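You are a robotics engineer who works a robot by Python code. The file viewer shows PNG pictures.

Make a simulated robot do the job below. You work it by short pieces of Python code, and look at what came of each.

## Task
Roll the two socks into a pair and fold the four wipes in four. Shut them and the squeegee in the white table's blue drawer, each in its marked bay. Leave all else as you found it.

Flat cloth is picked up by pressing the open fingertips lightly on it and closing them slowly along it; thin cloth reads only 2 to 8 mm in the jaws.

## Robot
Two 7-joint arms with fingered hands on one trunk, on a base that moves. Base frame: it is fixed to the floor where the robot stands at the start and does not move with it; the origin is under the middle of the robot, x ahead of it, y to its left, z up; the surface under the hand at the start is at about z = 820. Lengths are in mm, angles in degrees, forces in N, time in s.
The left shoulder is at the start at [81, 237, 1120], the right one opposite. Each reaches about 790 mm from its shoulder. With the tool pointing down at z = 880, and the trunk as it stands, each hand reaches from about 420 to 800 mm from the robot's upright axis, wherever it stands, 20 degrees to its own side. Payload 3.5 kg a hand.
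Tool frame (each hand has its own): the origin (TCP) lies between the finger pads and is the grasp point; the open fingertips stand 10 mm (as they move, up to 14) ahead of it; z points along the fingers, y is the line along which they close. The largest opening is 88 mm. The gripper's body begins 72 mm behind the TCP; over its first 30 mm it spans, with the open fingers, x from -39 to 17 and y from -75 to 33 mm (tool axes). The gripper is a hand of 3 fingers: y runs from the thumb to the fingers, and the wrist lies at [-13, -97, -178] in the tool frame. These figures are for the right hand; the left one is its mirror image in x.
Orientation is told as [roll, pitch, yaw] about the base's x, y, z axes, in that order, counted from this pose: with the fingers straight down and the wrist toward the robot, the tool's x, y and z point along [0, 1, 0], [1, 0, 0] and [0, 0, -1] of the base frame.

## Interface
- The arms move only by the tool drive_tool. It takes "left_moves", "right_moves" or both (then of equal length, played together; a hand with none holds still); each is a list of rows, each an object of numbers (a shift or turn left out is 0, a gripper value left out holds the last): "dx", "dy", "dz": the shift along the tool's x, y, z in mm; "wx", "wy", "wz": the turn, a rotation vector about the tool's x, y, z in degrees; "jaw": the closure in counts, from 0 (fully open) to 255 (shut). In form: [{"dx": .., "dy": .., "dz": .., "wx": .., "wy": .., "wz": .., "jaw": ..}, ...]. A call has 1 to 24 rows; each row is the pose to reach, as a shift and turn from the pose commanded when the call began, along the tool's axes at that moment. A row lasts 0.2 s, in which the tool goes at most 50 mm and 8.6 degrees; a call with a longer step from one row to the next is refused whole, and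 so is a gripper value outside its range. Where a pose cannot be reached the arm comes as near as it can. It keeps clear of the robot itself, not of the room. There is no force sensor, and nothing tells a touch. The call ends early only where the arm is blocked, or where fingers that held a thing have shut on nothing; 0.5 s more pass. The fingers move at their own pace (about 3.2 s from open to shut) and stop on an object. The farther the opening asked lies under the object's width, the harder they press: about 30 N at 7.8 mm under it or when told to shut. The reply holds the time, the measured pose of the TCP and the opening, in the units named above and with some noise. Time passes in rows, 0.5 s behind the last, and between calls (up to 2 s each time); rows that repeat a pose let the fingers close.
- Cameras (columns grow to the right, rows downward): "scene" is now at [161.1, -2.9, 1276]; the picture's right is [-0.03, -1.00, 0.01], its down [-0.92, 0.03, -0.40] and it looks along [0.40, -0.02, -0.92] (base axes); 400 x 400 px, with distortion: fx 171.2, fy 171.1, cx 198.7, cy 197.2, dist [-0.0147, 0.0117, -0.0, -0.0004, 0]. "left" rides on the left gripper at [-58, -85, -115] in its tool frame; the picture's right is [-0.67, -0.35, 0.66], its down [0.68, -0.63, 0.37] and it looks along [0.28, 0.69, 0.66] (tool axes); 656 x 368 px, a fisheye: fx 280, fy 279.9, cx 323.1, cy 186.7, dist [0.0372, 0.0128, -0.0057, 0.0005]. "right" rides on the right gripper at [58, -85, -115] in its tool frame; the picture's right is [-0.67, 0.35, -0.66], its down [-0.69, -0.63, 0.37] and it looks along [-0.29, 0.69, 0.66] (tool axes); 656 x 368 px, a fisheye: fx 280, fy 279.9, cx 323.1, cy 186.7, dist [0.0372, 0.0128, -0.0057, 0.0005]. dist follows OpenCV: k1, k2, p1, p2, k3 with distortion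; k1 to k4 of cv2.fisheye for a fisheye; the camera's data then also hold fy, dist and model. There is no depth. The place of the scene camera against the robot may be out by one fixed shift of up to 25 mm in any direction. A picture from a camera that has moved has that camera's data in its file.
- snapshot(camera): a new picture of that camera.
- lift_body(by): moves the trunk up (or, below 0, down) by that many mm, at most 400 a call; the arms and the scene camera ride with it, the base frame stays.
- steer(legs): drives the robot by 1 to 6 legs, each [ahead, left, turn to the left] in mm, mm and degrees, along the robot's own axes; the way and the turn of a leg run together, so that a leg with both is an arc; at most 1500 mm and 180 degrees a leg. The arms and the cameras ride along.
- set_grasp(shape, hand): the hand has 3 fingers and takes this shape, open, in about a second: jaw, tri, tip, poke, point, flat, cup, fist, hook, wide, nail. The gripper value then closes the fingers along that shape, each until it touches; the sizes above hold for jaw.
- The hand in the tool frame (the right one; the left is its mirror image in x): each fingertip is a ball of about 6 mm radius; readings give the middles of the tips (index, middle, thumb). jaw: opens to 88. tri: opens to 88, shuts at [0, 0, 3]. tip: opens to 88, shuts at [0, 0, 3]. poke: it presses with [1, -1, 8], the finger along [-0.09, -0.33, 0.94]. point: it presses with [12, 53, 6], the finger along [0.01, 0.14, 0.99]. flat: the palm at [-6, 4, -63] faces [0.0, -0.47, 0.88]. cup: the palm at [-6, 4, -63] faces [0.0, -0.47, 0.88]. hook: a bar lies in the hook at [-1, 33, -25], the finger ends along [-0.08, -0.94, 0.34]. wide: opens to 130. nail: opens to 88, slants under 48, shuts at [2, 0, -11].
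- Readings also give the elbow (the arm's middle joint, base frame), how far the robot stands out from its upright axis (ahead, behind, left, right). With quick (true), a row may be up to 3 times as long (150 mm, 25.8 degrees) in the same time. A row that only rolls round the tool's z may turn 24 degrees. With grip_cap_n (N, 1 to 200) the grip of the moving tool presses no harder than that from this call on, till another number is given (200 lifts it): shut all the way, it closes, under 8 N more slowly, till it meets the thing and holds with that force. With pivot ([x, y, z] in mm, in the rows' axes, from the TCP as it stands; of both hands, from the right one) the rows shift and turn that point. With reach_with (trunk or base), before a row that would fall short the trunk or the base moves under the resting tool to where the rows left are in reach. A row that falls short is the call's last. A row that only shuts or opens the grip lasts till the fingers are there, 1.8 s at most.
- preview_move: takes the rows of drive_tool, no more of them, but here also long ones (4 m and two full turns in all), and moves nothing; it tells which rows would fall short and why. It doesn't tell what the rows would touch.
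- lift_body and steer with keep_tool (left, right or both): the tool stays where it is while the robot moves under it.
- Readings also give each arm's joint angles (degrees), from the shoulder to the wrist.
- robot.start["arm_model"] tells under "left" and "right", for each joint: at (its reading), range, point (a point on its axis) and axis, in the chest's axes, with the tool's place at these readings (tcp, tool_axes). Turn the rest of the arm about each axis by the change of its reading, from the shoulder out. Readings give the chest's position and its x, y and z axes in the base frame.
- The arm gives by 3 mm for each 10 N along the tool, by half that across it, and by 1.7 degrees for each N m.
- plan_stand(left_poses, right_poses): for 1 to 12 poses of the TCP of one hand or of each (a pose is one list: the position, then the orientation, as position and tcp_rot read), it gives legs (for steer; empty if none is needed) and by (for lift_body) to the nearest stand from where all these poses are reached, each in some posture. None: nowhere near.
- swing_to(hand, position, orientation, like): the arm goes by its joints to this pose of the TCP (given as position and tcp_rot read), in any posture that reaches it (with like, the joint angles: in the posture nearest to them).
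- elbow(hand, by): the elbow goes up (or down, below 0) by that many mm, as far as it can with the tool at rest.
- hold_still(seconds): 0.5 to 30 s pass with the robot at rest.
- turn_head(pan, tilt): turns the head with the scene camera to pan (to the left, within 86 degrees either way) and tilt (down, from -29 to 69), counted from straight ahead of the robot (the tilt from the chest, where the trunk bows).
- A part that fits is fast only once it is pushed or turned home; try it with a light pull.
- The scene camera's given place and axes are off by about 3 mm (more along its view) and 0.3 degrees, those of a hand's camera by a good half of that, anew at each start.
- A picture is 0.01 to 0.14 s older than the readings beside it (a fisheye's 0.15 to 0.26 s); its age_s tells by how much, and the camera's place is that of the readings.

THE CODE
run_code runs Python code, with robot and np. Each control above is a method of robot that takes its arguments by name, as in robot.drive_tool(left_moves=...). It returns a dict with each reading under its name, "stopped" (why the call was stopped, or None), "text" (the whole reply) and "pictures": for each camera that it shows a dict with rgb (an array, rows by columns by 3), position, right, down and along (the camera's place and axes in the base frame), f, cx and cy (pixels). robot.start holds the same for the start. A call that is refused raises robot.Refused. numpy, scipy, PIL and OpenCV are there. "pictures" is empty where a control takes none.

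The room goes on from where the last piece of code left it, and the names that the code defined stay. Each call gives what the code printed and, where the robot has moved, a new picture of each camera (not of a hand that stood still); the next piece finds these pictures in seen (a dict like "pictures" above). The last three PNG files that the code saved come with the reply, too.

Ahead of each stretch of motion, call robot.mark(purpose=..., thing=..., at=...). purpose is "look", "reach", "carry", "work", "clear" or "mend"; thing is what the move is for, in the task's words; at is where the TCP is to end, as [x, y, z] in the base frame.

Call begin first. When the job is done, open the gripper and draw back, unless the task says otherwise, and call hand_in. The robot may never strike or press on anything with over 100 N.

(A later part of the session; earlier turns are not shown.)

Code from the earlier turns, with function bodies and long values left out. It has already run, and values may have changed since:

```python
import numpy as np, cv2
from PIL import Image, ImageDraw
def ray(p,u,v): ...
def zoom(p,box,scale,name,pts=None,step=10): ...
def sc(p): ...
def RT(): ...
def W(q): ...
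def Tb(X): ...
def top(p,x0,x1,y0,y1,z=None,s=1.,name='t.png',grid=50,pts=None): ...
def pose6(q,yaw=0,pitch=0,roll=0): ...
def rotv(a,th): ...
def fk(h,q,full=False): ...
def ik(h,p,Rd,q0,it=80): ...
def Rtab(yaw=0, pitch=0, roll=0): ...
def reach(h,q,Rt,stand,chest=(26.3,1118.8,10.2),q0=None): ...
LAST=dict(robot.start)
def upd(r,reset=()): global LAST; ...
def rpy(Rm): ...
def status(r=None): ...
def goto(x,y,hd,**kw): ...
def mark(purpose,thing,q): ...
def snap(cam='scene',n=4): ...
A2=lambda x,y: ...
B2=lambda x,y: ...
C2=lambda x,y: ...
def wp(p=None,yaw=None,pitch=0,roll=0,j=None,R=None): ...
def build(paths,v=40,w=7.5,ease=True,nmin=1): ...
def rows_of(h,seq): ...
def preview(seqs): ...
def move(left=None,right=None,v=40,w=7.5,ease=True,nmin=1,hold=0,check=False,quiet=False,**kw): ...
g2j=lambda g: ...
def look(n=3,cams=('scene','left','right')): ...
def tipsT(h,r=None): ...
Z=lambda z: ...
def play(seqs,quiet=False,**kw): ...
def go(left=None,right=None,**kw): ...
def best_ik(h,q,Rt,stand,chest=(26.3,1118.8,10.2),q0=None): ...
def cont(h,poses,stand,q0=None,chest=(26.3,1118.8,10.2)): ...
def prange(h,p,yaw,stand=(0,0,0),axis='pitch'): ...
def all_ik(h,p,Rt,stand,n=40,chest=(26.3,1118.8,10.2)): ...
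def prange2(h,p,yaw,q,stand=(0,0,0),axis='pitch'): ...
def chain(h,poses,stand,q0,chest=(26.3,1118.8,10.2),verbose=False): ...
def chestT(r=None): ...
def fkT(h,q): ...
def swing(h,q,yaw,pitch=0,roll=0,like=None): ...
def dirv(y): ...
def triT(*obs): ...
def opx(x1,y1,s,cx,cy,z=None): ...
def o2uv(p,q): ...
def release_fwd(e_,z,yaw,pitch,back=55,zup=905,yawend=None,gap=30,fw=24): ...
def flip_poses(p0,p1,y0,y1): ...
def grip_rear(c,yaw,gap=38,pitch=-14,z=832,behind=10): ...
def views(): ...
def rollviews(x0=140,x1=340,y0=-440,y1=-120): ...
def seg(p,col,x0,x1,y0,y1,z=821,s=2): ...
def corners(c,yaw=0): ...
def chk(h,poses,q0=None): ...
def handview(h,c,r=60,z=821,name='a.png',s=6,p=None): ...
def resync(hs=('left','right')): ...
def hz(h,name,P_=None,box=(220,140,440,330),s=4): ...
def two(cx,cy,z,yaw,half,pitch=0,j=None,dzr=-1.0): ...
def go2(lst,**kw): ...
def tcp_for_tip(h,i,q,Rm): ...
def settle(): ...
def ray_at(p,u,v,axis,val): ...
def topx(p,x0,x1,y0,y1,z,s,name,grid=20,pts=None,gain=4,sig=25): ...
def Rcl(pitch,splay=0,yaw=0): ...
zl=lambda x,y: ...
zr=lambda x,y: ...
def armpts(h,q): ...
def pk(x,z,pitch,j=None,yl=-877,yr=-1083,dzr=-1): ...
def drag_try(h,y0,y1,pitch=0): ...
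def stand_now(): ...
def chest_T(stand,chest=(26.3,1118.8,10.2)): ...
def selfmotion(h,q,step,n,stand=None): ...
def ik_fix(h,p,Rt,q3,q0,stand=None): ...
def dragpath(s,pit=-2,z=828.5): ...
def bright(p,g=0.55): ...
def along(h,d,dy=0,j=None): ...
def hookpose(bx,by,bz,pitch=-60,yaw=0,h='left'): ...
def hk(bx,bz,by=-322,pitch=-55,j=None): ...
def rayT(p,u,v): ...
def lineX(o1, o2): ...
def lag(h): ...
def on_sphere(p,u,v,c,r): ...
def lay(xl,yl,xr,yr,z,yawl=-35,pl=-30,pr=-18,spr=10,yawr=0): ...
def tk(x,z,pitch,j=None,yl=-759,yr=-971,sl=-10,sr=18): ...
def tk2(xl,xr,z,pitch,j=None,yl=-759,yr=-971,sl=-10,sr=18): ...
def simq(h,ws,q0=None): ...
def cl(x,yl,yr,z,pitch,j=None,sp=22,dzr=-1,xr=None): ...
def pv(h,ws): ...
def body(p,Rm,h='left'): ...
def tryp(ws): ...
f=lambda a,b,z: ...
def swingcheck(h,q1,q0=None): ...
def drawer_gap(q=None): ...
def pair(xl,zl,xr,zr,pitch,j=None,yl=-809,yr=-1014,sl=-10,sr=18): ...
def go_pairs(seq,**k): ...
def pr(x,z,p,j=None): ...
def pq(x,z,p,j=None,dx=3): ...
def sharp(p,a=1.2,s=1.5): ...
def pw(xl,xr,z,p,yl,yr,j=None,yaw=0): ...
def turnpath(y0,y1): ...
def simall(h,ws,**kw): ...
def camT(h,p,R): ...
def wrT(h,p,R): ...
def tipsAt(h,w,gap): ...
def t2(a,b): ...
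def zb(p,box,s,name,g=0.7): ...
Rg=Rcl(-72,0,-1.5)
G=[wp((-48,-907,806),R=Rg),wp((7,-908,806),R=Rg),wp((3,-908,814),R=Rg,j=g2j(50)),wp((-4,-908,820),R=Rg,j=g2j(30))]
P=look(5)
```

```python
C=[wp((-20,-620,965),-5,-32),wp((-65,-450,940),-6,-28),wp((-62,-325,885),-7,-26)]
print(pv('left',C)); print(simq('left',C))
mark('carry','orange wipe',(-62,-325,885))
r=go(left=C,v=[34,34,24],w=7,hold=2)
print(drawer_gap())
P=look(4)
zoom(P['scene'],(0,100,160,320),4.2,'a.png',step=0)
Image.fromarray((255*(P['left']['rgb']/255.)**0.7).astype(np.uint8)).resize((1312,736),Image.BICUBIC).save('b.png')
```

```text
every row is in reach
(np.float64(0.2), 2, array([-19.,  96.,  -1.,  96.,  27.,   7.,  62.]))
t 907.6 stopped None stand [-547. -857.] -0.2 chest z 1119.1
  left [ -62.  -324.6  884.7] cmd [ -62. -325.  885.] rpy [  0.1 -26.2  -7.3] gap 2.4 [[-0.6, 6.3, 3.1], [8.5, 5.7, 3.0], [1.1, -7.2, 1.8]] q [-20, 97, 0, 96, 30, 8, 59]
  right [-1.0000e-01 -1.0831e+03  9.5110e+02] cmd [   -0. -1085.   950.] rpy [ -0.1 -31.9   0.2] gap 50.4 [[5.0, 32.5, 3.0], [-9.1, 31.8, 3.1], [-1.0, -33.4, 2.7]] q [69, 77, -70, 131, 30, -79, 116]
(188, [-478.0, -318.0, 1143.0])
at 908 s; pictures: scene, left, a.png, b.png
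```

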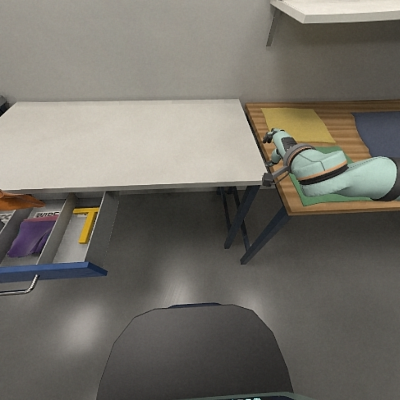

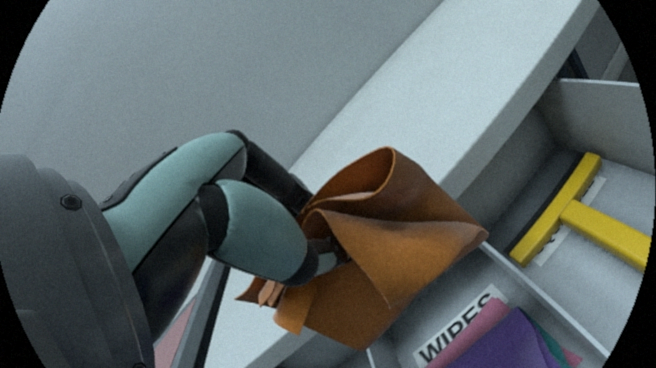

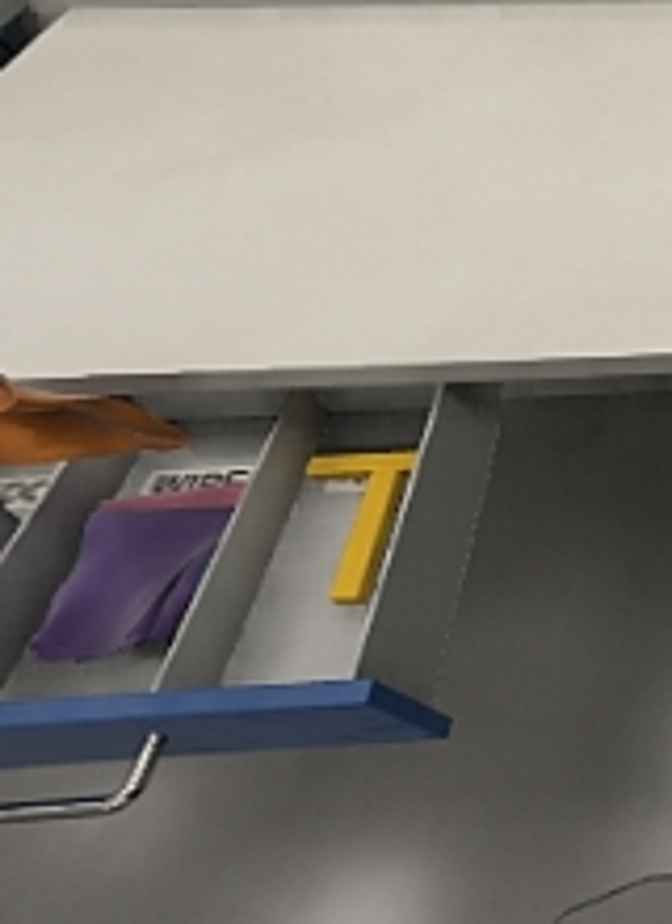

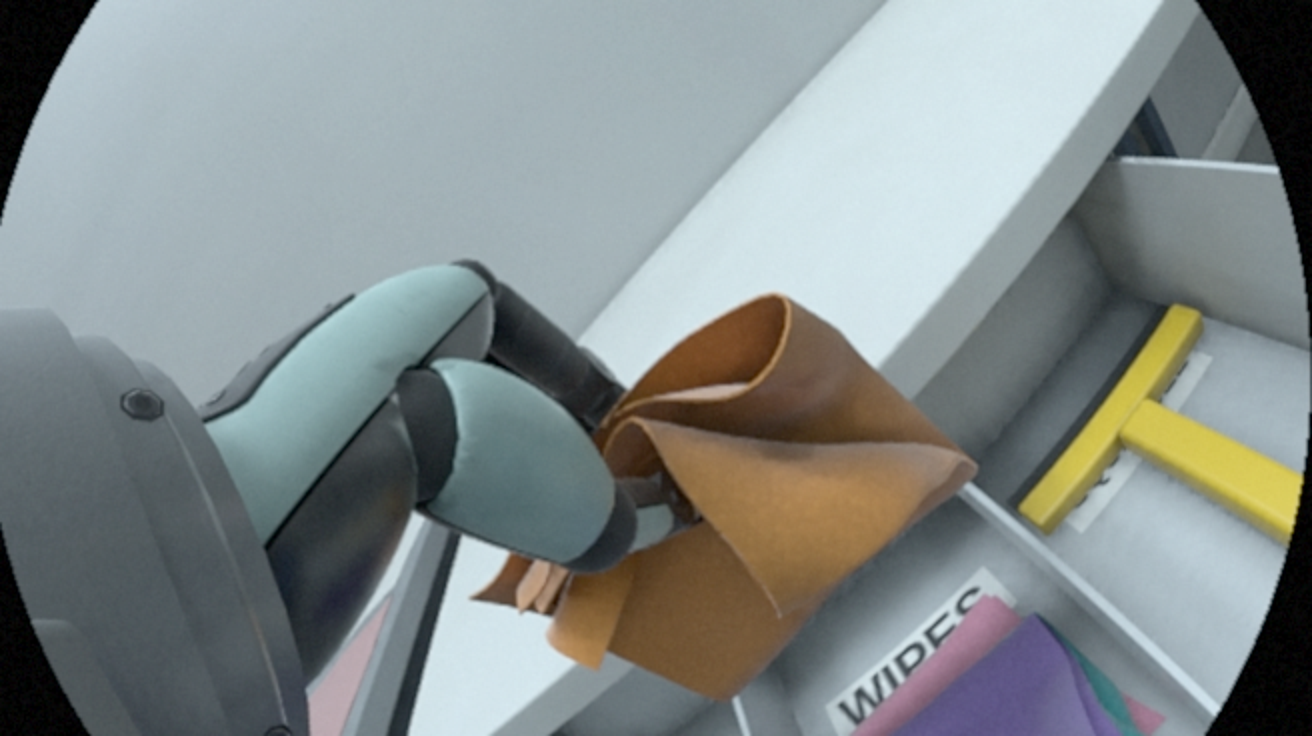

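```python
mark('look','blue drawer',(-62,-325,885))
r=robot.turn_head(pan=50,tilt=40); upd(r,('left','right')); settle()
P=look(5)
zoom(P['scene'],(100,100,300,300),5,'a.png',step=20)
Image.fromarray((255*(P['left']['rgb']/255.)**0.7).astype(np.uint8)).resize((1312,736),Image.BICUBIC).save('b.png')
```

```text
at 910 s; pictures: scene, a.png, b.png
```

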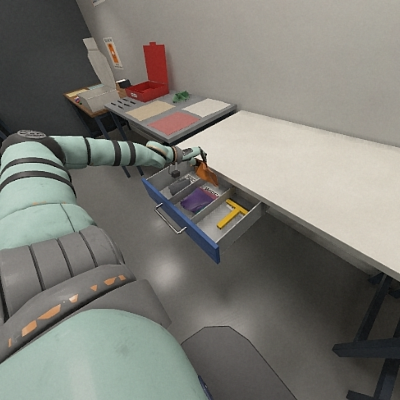

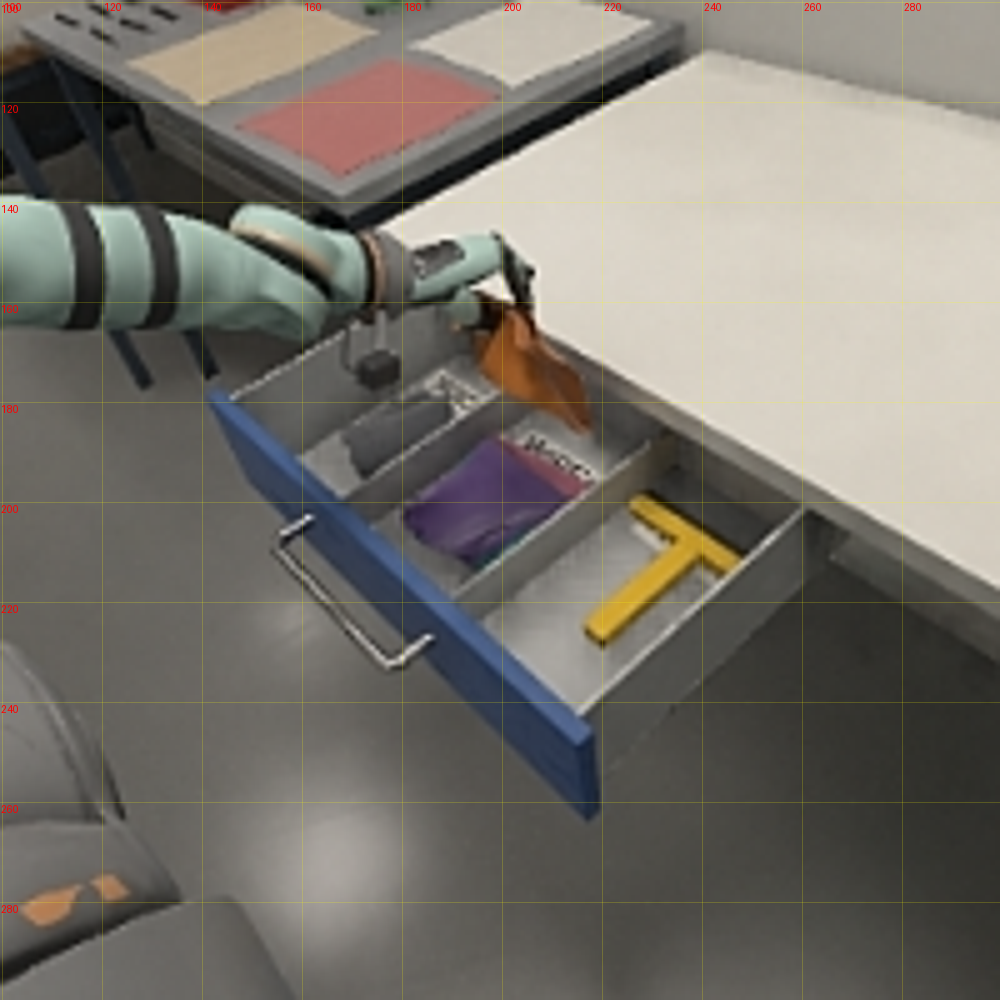

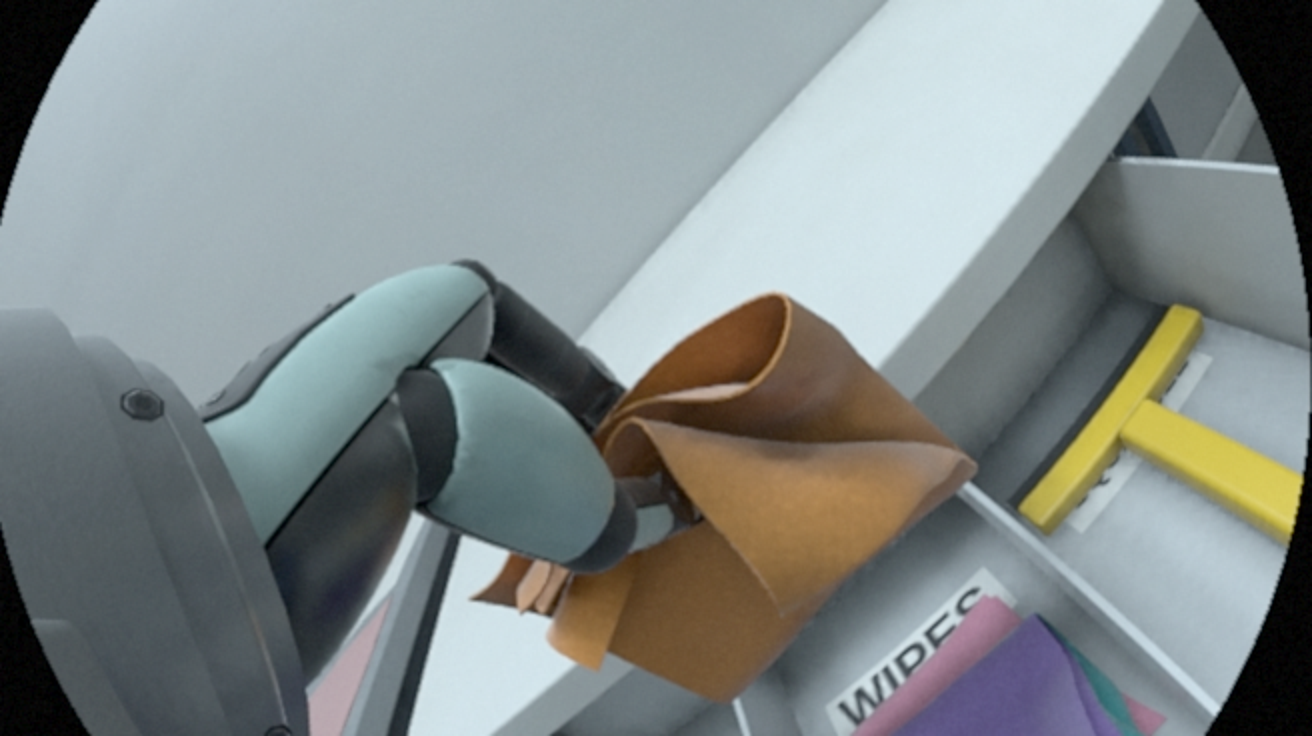

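```python
P=look(8)
zoom(P['scene'],(170,145,235,215),14,'a.png',step=10)
print(triT((P['scene'],216.8,185.5),(P['left'],488,233)))
for nm,(u,v) in dict(BL=(362,350),tip=(390,309),TR=(393,148),purpFR=(517,307)).items():
    d=ray(sc(P['left']),u,v)@RT(); p0=Tb(sc(P['left'])['position'])
    print(nm,[np.round(p0+d*t).tolist() for t in(120,140,160,180,200,220,240,260,280)])
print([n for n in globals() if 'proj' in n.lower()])
```

```text
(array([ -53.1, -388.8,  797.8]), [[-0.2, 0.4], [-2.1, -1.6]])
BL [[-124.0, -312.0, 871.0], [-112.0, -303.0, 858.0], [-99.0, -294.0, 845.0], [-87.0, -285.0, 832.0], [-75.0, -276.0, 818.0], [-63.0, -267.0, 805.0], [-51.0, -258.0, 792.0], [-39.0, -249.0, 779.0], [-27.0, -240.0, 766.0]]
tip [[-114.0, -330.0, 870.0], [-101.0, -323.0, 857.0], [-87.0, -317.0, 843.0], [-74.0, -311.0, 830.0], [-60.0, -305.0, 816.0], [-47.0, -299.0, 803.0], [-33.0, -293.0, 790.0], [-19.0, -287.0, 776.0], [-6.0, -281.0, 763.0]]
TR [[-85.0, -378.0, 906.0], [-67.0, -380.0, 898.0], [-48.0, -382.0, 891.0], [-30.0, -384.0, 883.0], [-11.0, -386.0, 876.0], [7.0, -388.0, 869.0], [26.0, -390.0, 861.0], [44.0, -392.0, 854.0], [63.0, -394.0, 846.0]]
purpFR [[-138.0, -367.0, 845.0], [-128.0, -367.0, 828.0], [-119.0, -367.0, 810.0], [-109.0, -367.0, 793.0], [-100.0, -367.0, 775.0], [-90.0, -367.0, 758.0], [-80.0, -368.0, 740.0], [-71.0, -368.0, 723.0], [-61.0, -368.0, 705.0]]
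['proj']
at 910 s; pictures: a.png
```

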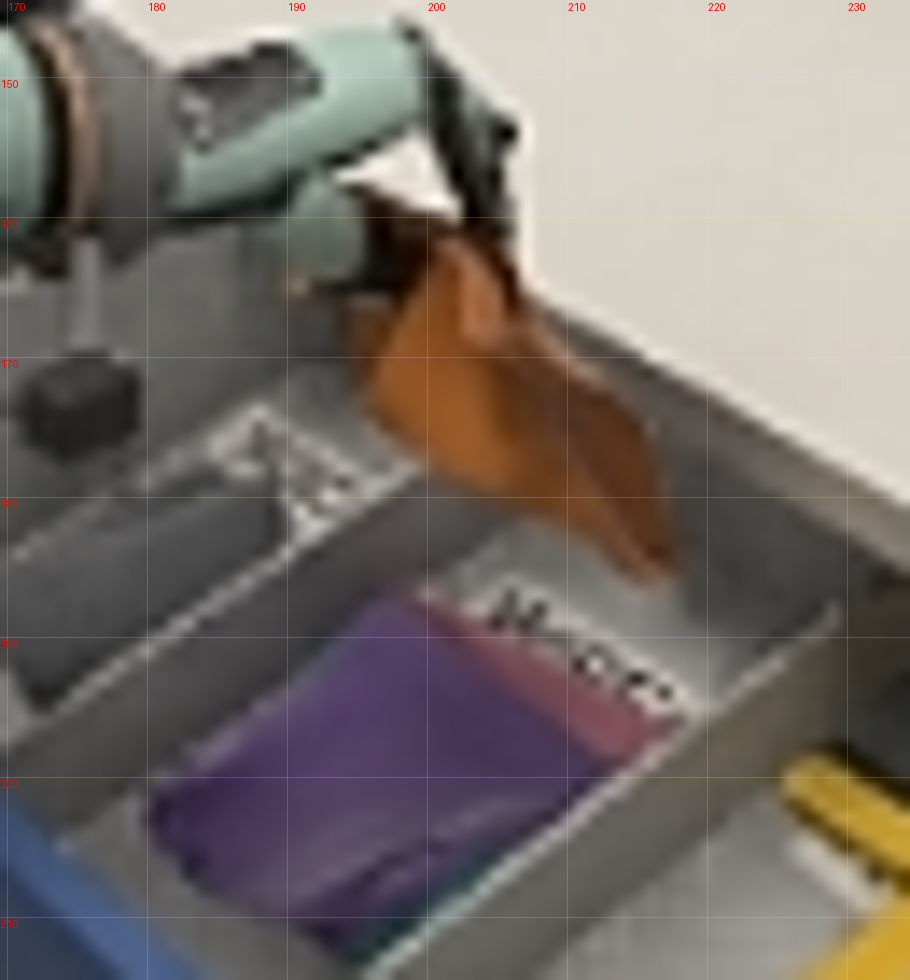

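```python
def camz(w): return np.round(camT('left',w['p'],w['R']))
C=[wp((-60,-316,825),-5,-27),wp((-62,-315,796),-5,-27),wp((-80,-315,786),-5,-26),wp((-98,-314,775),-5,-23)]
print([camz(w) for w in C])
mark('carry','orange wipe',(-98,-314,775))
r=go(left=C,v=[20,14,10,10],w=6,hold=1)
P=look(6)
zoom(P['scene'],(160,155,235,225),13,'a.png',step=10)
Image.fromarray((255*(P['left']['rgb']/255.)**0.7).astype(np.uint8)).resize((1312,736),Image.BICUBIC).save('b.png')
```

```text
[array([-193., -363.,  889.]), array([-195., -362.,  860.]), array([-211., -362.,  852.]), array([-226., -361.,  848.])]
t 912.8 stopped None stand [-547. -857.] -0.2 chest z 1119.1
  left [ -98.7 -315.   775.4] cmd [ -98. -314.  775.] rpy [ -0.3 -22.7  -4.8] gap 2.4 [[-0.6, 6.3, 3.1], [8.5, 5.7, 3.0], [1.1, -7.2, 1.8]] q [-11, 82, -14, 90, 24, 7, 52]
  right [-1.000e-01 -1.083e+03  9.511e+02] cmd [-1.0000e-01 -1.0831e+03  9.5110e+02] rpy [ -0.1 -32.    0.2] gap 50.4 [[5.0, 32.5, 3.0], [-9.1, 31.8, 3.1], [-1.0, -33.4, 2.7]] q [69, 77, -70, 131, 30, -79, 116]
at 913 s; pictures: scene, left, a.png, b.png
```

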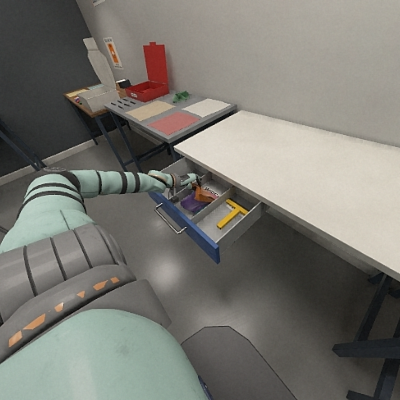

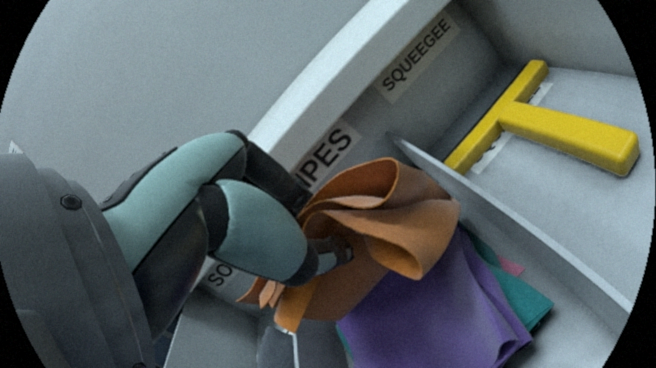

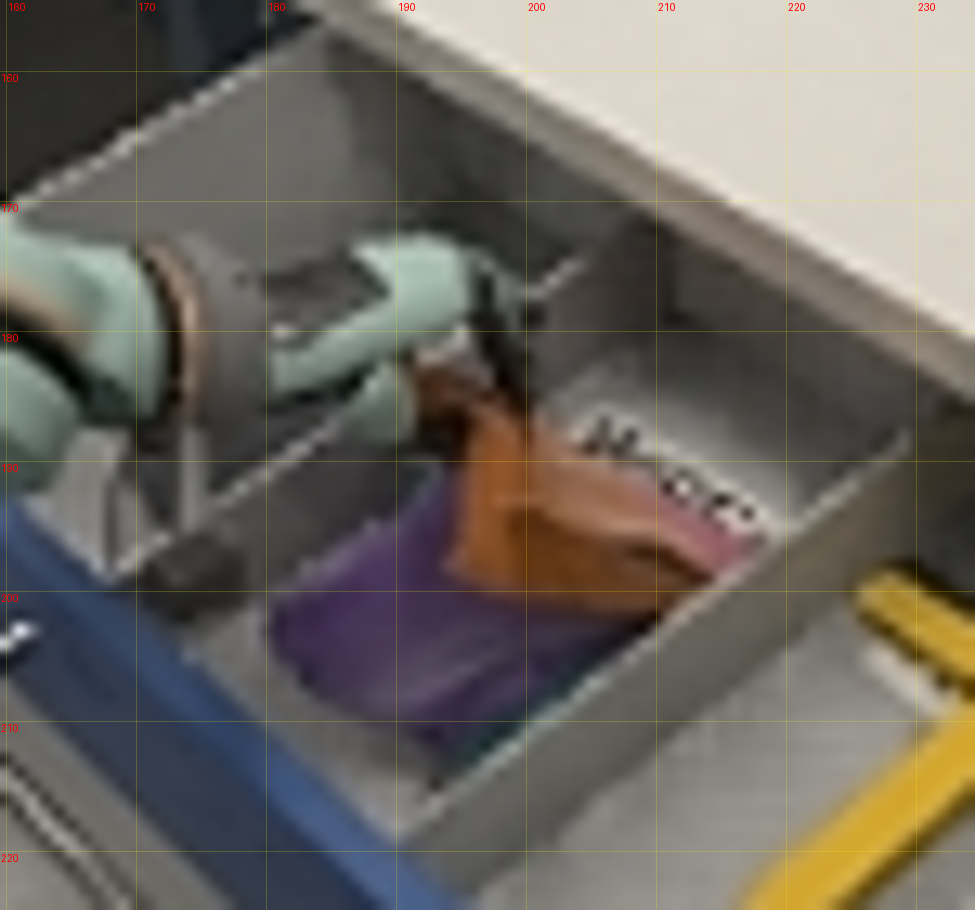

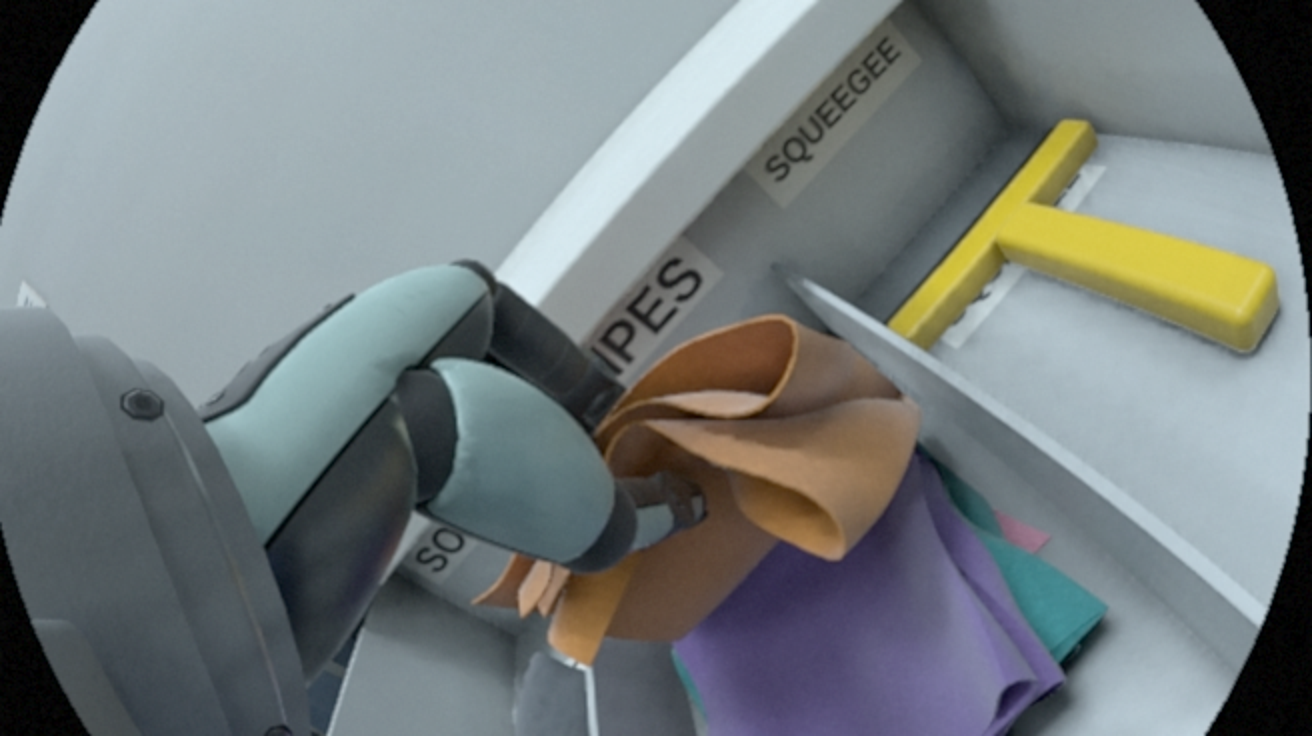

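```python
C=[wp((-113,-309,761),-5,-19),wp((-126,-303,747),-5,-14)]
print([camz(w) for w in C])
mark('carry','orange wipe',(-126,-303,747))
r=go(left=C,v=[10,9],w=5,hold=1)
P=look(6)
zoom(P['scene'],(160,155,235,225),13,'a.png',step=10)
Image.fromarray((255*(P['left']['rgb']/255.)**0.7).astype(np.uint8)).resize((1312,736),Image.BICUBIC).save('b.png')
```

```text
[array([-235., -357.,  842.]), array([-241., -351.,  838.])]
t 914.7 stopped None stand [-547. -857.] -0.2 chest z 1119.1
  left [-127.4 -303.6  747.6] cmd [-126. -303.  747.] rpy [  0.1 -13.9  -4.9] gap 2.4 [[-0.6, 6.3, 3.1], [8.5, 5.7, 3.0], [1.1, -7.2, 1.8]] q [-6, 89, -26, 89, 25, 7, 56]
  right [-2.0000e-01 -1.0831e+03  9.5120e+02] cmd [-1.0000e-01 -1.0831e+03  9.5110e+02] rpy [ -0.1 -32.    0.2] gap 50.4 [[5.0, 32.5, 3.0], [-9.1, 31.8, 3.1], [-1.0, -33.4, 2.7]] q [69, 77, -70, 131, 30, -79, 116]
at 915 s; pictures: scene, left, a.png, b.png
```

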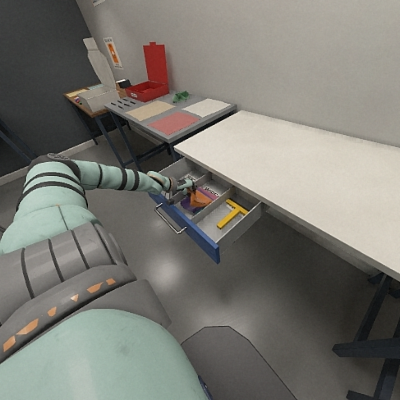

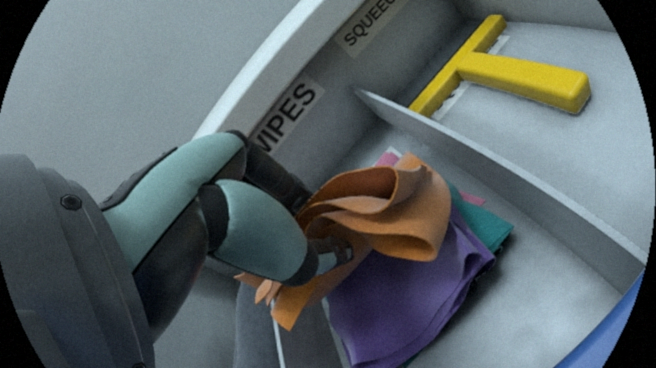

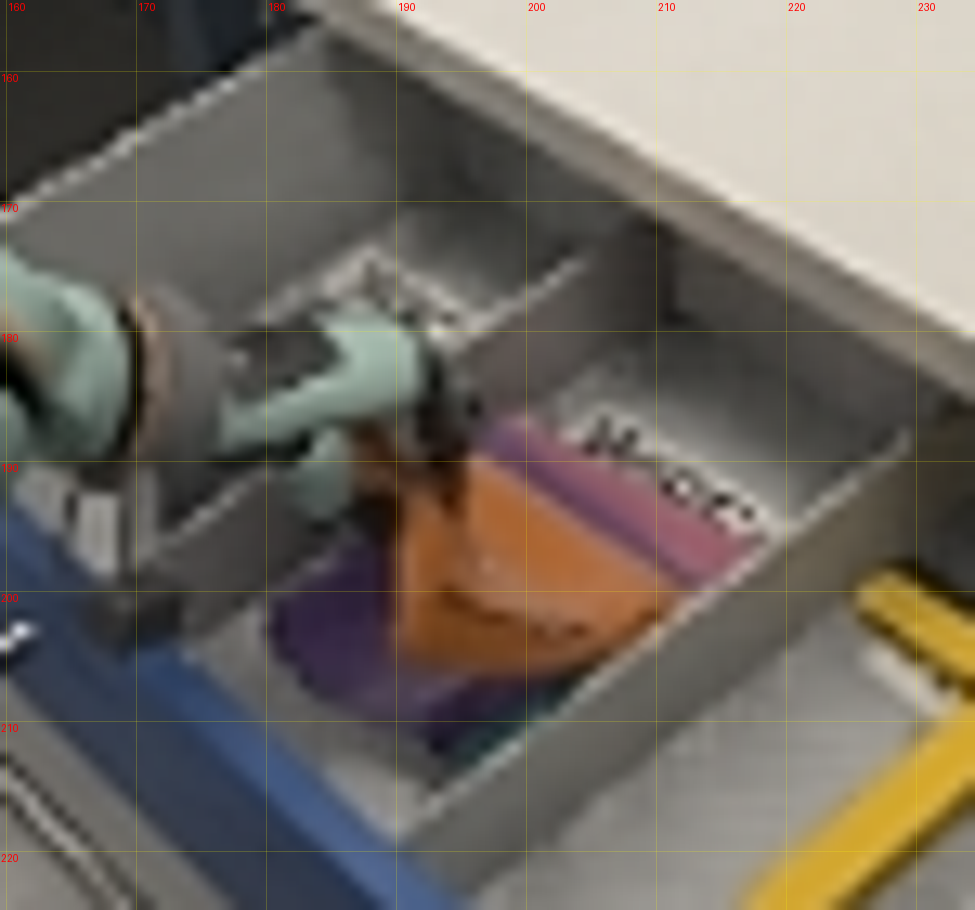

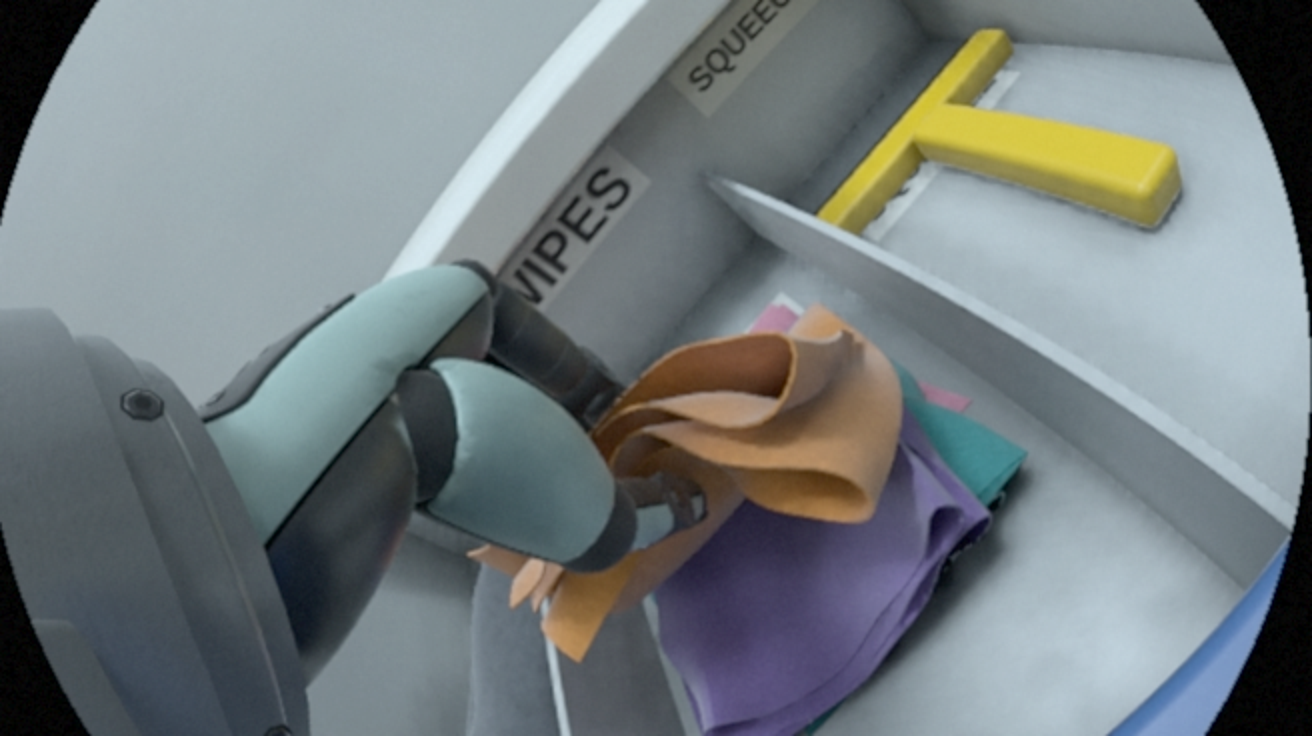

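```python
C=[wp((-133,-301,737),-5,-11),wp((-137,-301,730),-5,-10)]
print([camz(w) for w in C])
mark('carry','orange wipe',(-137,-301,730))
r=go(left=C,v=[8,6],w=5,hold=1)
print(lag('left'))
P=look(6)
zoom(P['scene'],(160,155,235,225),13,'a.png',step=10)
Image.fromarray((255*(P['left']['rgb']/255.)**0.7).astype(np.uint8)).resize((1312,736),Image.BICUBIC).save('b.png')
```

```text
[array([-243., -350.,  834.]), array([-245., -350.,  828.])]
t 915.8 stopped None stand [-547. -857.] -0.2 chest z 1119.1
  left [-137.7 -302.1  730.7] cmd [-137. -301.  730.] rpy [ -0.1 -10.1  -5. ] gap 2.4 [[-0.6, 6.3, 3.1], [8.5, 5.7, 3.0], [1.1, -7.2, 1.8]] q [0, 90, -36, 88, 24, 8, 59]
  right [-1.000e-01 -1.083e+03  9.511e+02] cmd [-1.0000e-01 -1.0831e+03  9.5110e+02] rpy [ -0.1 -31.9   0.2] gap 50.4 [[5.0, 32.5, 3.0], [-9.1, 31.8, 3.1], [-1.0, -33.4, 2.7]] q [69, 77, -70, 131, 30, -79, 116]
[-0.7 -1.1  0.7]
at 916 s; pictures: scene, left, a.png, b.png
```

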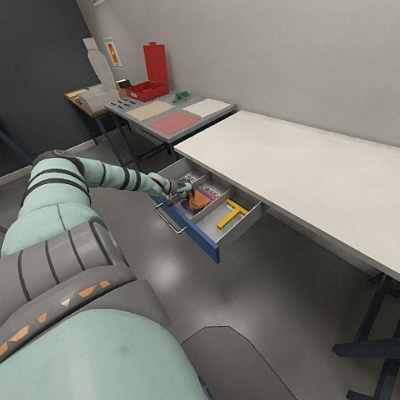

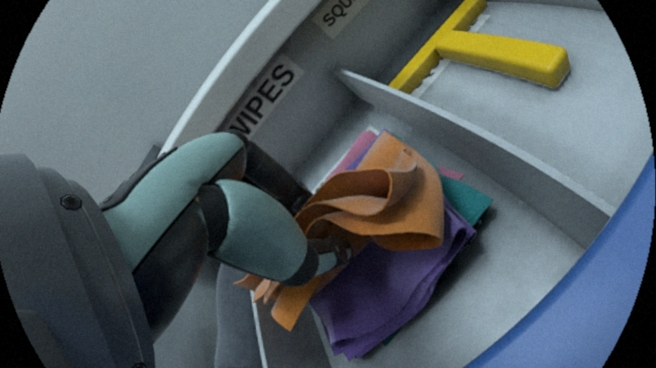

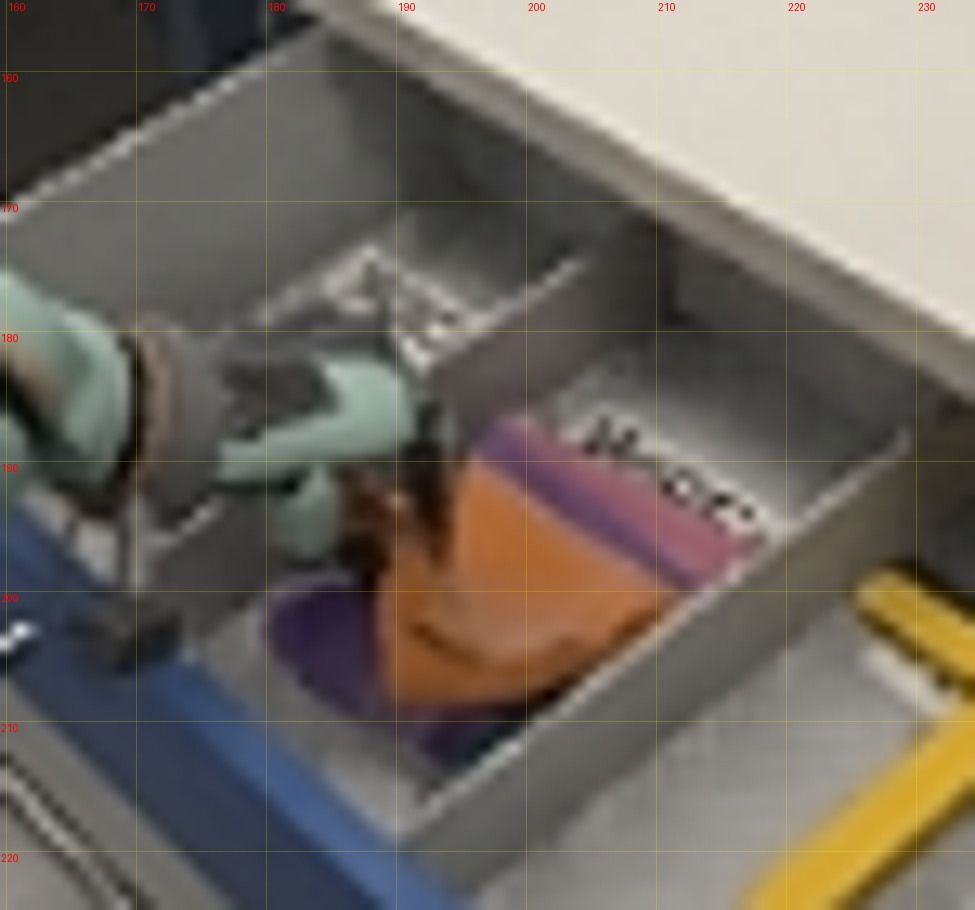

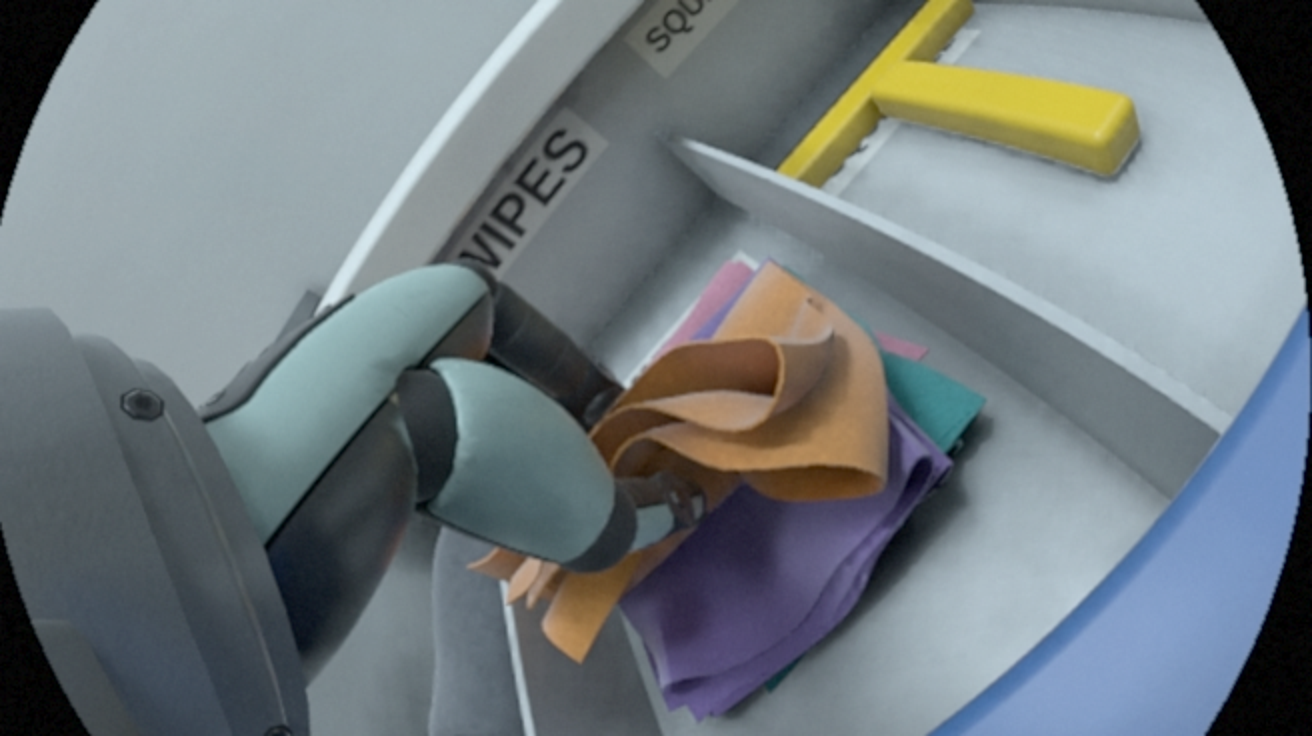

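```python
C=[wp((-138,-301,734),-5,-10,j=g2j(40)),wp((-142,-301,748),-5,-10,j=g2j(76)),wp((-140,-301,800),-5,-12),wp((-135,-301,840),-5,-16)]
mark('clear','orange wipe',(-135,-301,840))
r=go(left=C,v=[8,10,18,22],w=5,hold=1)
P=look(6)
zoom(P['scene'],(160,155,235,225),13,'a.png',step=10)
Image.fromarray((255*(P['left']['rgb']/255.)**0.7).astype(np.uint8)).resize((1312,736),Image.BICUBIC).save('b.png')
```

```text
t 922.0 stopped None stand [-547. -857.] -0.2 chest z 1119.1
  left [-135.6 -301.7  840.5] cmd [-135. -301.  840.] rpy [ -0.2 -15.6  -4.8] gap 77.3 [[-4.9, 43.1, 4.9], [8.3, 43.1, 3.1], [0.9, -45.0, 2.1]] q [-49, 100, 17, 98, 35, 10, 56]
  right [    0.  -1083.1   951. ] cmd [-1.0000e-01 -1.0831e+03  9.5110e+02] rpy [ -0.1 -31.9   0.2] gap 50.4 [[5.0, 32.5, 3.0], [-9.1, 31.8, 3.1], [-1.0, -33.4, 2.7]] q [69, 77, -70, 131, 30, -79, 116]
at 922 s; pictures: scene, left, a.png, b.png
```

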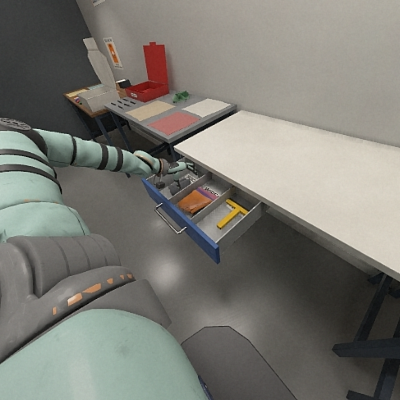

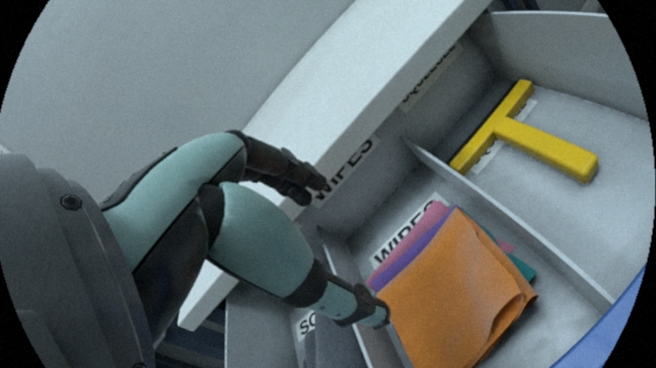

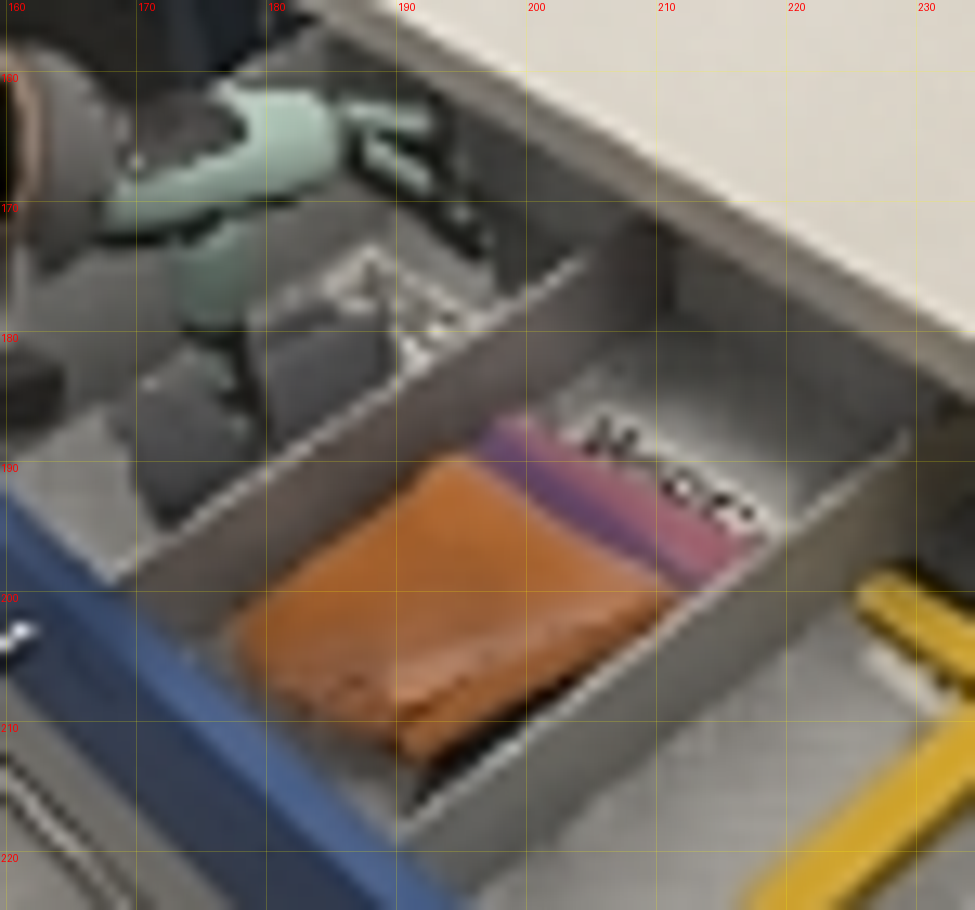

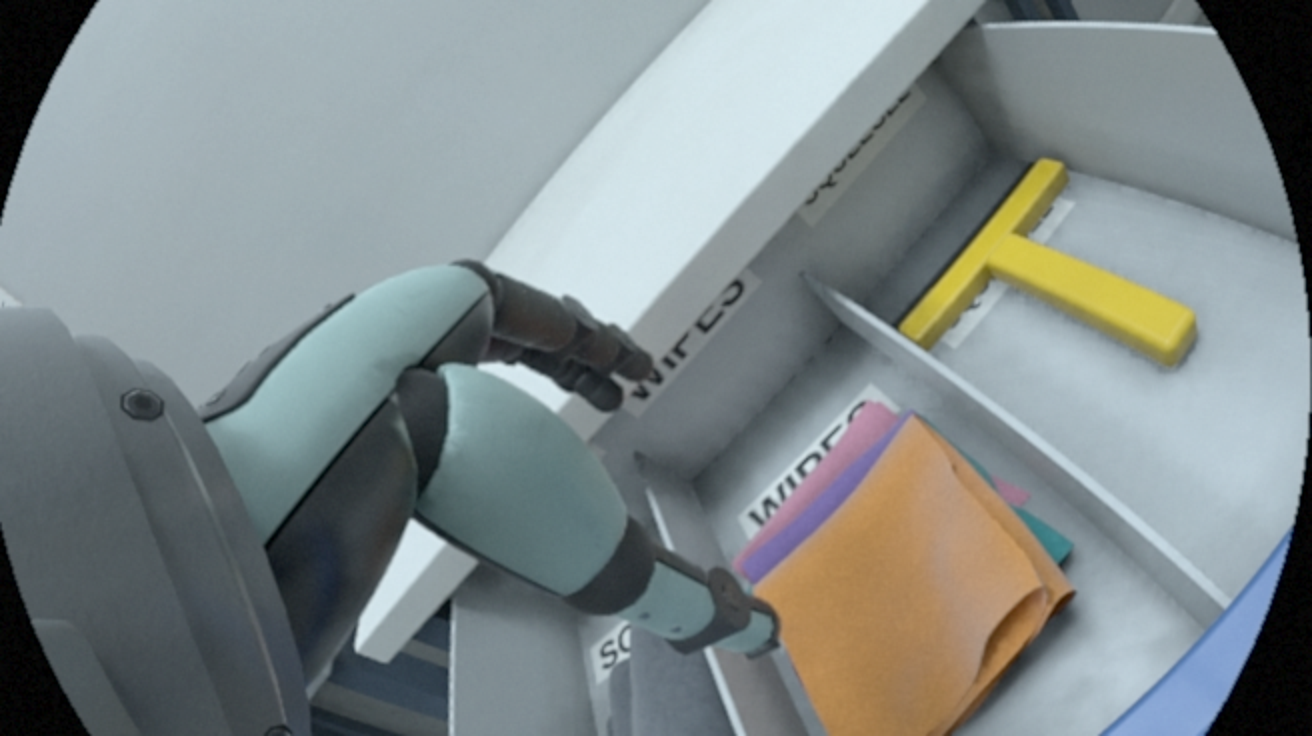

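```python
def shutpath(yaw,pit=-58):
    A=[wp((-240,-308,850),yaw*0.3-3,-22,j=g2j(45)),wp((-298,-316,830),yaw*0.7,-42,j=g2j(18)),wp((-298,-320,788),yaw,pit+3,j=245),wp((-272,-320,771),yaw,pit,j=245)]
    B=[wp((-180,-320,771),yaw,pit),wp((-90,-320,771),yaw,pit),wp((-8,-320,771),yaw,pit)]
    return A,B
for yaw in(0,12,22):
    A,B=shutpath(yaw)
    print(yaw,pv('left',A+B))
    for o in simall('left',A+B,v=40,w=8)[::2]: print('   ',o)
```

```text
0 every row is in reach
    (array([-147., -302.,  842.]), [-52, 97, 20, 99, 33, 9, 55], np.float64(0.0), 14)
    (array([-187., -304.,  848.]), [-62, 88, 31, 105, 30, 9, 52], np.float64(0.0), 4)
    (array([-222., -306.,  850.]), [-63, 78, 33, 109, 9, 9, 66], np.float64(0.2), 3)
    (array([-252., -309.,  849.]), [-61, 67, 33, 112, -3, 12, 69], np.float64(0.0), 5)
    (array([-282., -312.,  843.]), [-57, 53, 31, 112, -8, 20, 60], np.float64(0.0), 9)
    (array([-298., -316.,  831.]), [-52, 43, 30, 109, -12, 29, 52], np.float64(0.0), 14)
    (array([-298., -319.,  805.]), [-44, 34, 27, 101, -16, 42, 42], np.float64(0.0), 22)
    (array([-261., -320.,  771.]), [-32, 30, 24, 90, -19, 51, 33], np.float64(0.0), 34)
    (array([-182., -320.,  771.]), [-21, 33, 21, 87, -18, 42, 37], np.float64(0.0), 45)
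    (array([-104., -320.,  771.]), [-9, 36, 18, 80, -18, 36, 39], np.float64(0.0), 57)
    (array([ -26., -320.,  771.]), [5, 38, 13, 68, -19, 34, 39], np.float64(0.0), 61)
12 every row is in reach
    (array([-147., -302.,  842.]), [-52, 97, 21, 100, 34, 8, 55], np.float64(0.0), 14)
    (array([-187., -304.,  848.]), [-61, 87, 31, 106, 31, 6, 53], np.float64(0.0), 5)
    (array([-222., -306.,  850.]), [-63, 78, 33, 111, 20, 5, 58], np.float64(0.2), 3)
    (array([-252., -309.,  849.]), [-61, 66, 33, 115, 3, 6, 67], np.float64(0.0), 5)
    (array([-282., -312.,  843.]), [-57, 50, 31, 117, -2, 11, 60], np.float64(0.0), 9)
    (array([-298., -316.,  831.]), [-52, 37, 30, 115, -7, 18, 52], np.float64(0.0), 14)
    (array([-298., -319.,  805.]), [-44, 25, 29, 108, -13, 29, 41], np.float64(0.0), 22)
    (array([-261., -320.,  771.]), [-32, 20, 28, 98, -16, 37, 33], np.float64(0.0), 34)
    (array([-182., -320.,  771.]), [-21, 23, 25, 95, -16, 28, 34], np.float64(0.0), 45)
    (array([-104., -320.,  771.]), [-9, 25, 23, 88, -15, 22, 35], np.float64(0.0), 48)
    (array([ -26., -320.,  771.]), [4, 28, 20, 77, -16, 20, 34], np.float64(0.0), 51)
22 every row is in reach
    (array([-147., -302.,  842.]), [-51, 97, 21, 100, 34, 8, 55], np.float64(0.0), 15)
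    (array([-187., -304.,  848.]), [-60, 86, 30, 107, 32, 4, 53], np.float64(0.0), 6)
    (array([-222., -306.,  850.]), [-62, 76, 33, 113, 30, 1, 51], np.float64(0.0), 4)
    (array([-252., -309.,  849.]), [-60, 64, 33, 117, 26, 0, 47], np.float64(0.0), 6)
    (array([-282., -312.,  843.]), [-56, 48, 31, 120, 20, 3, 41], np.float64(0.0), 10)
    (array([-298., -316.,  831.]), [-52, 34, 29, 119, 14, 8, 34], np.float64(0.0), 14)
    (array([-298., -319.,  805.]), [-44, 21, 27, 114, 7, 18, 25], np.float64(0.0), 22)
    (array([-261., -320.,  771.]), [-32, 15, 26, 103, 1, 27, 17], np.float64(0.0), 34)
    (array([-182., -320.,  771.]), [-20, 16, 26, 100, 2, 18, 16], np.float64(0.0), 39)
    (array([-104., -320.,  771.]), [-7, 17, 25, 93, 2, 12, 15], np.float64(0.0), 40)
    (array([ -26., -320.,  771.]), [6, 19, 25, 82, 1, 11, 13], np.float64(0.0), 42)
at 922 s; pictures: scene
```

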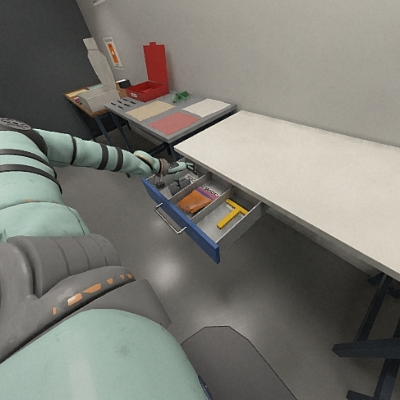

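```python
A,B=shutpath(0)
mark('reach','blue drawer',(-272,-320,771))
r=go(left=[wp((-245,-308,850),-3,-21,j=g2j(48))],v=26,w=6)
print(drawer_gap())
P=look(6)
Image.fromarray((255*(P['left']['rgb']/255.)**0.7).astype(np.uint8)).resize((1312,736),Image.BICUBIC).save('b.png')
zoom(P['scene'],(135,150,270,270),7.5,'a.png',step=0)
top(P['left'],-270,20,-600,-50,z=705,s=2,name='c.png')
```

```text
t 923.8 stopped None stand [-547. -857.] -0.2 chest z 1118.7
  left [-245.2 -309.4  850.7] cmd [-245. -308.  850.] rpy [ -0.2 -20.4  -2.7] gap 50.2 [[-5.1, 30.0, 3.2], [8.6, 30.4, 2.9], [-0.4, -32.2, 2.8]] q [-67, 74, 36, 112, 0, 10, 73]
  right [ 2.0000e-01 -1.0832e+03  9.5090e+02] cmd [-1.0000e-01 -1.0831e+03  9.5110e+02] rpy [ -0.1 -31.9   0.2] gap 50.4 [[5.0, 32.5, 3.0], [-9.1, 31.8, 3.1], [-1.0, -33.4, 2.7]] q [69, 77, -70, 131, 30, -79, 116]
(196, [-629.0, -348.0, 1149.0])
at 924 s; pictures: scene, left, b.png, a.png, c.png
```

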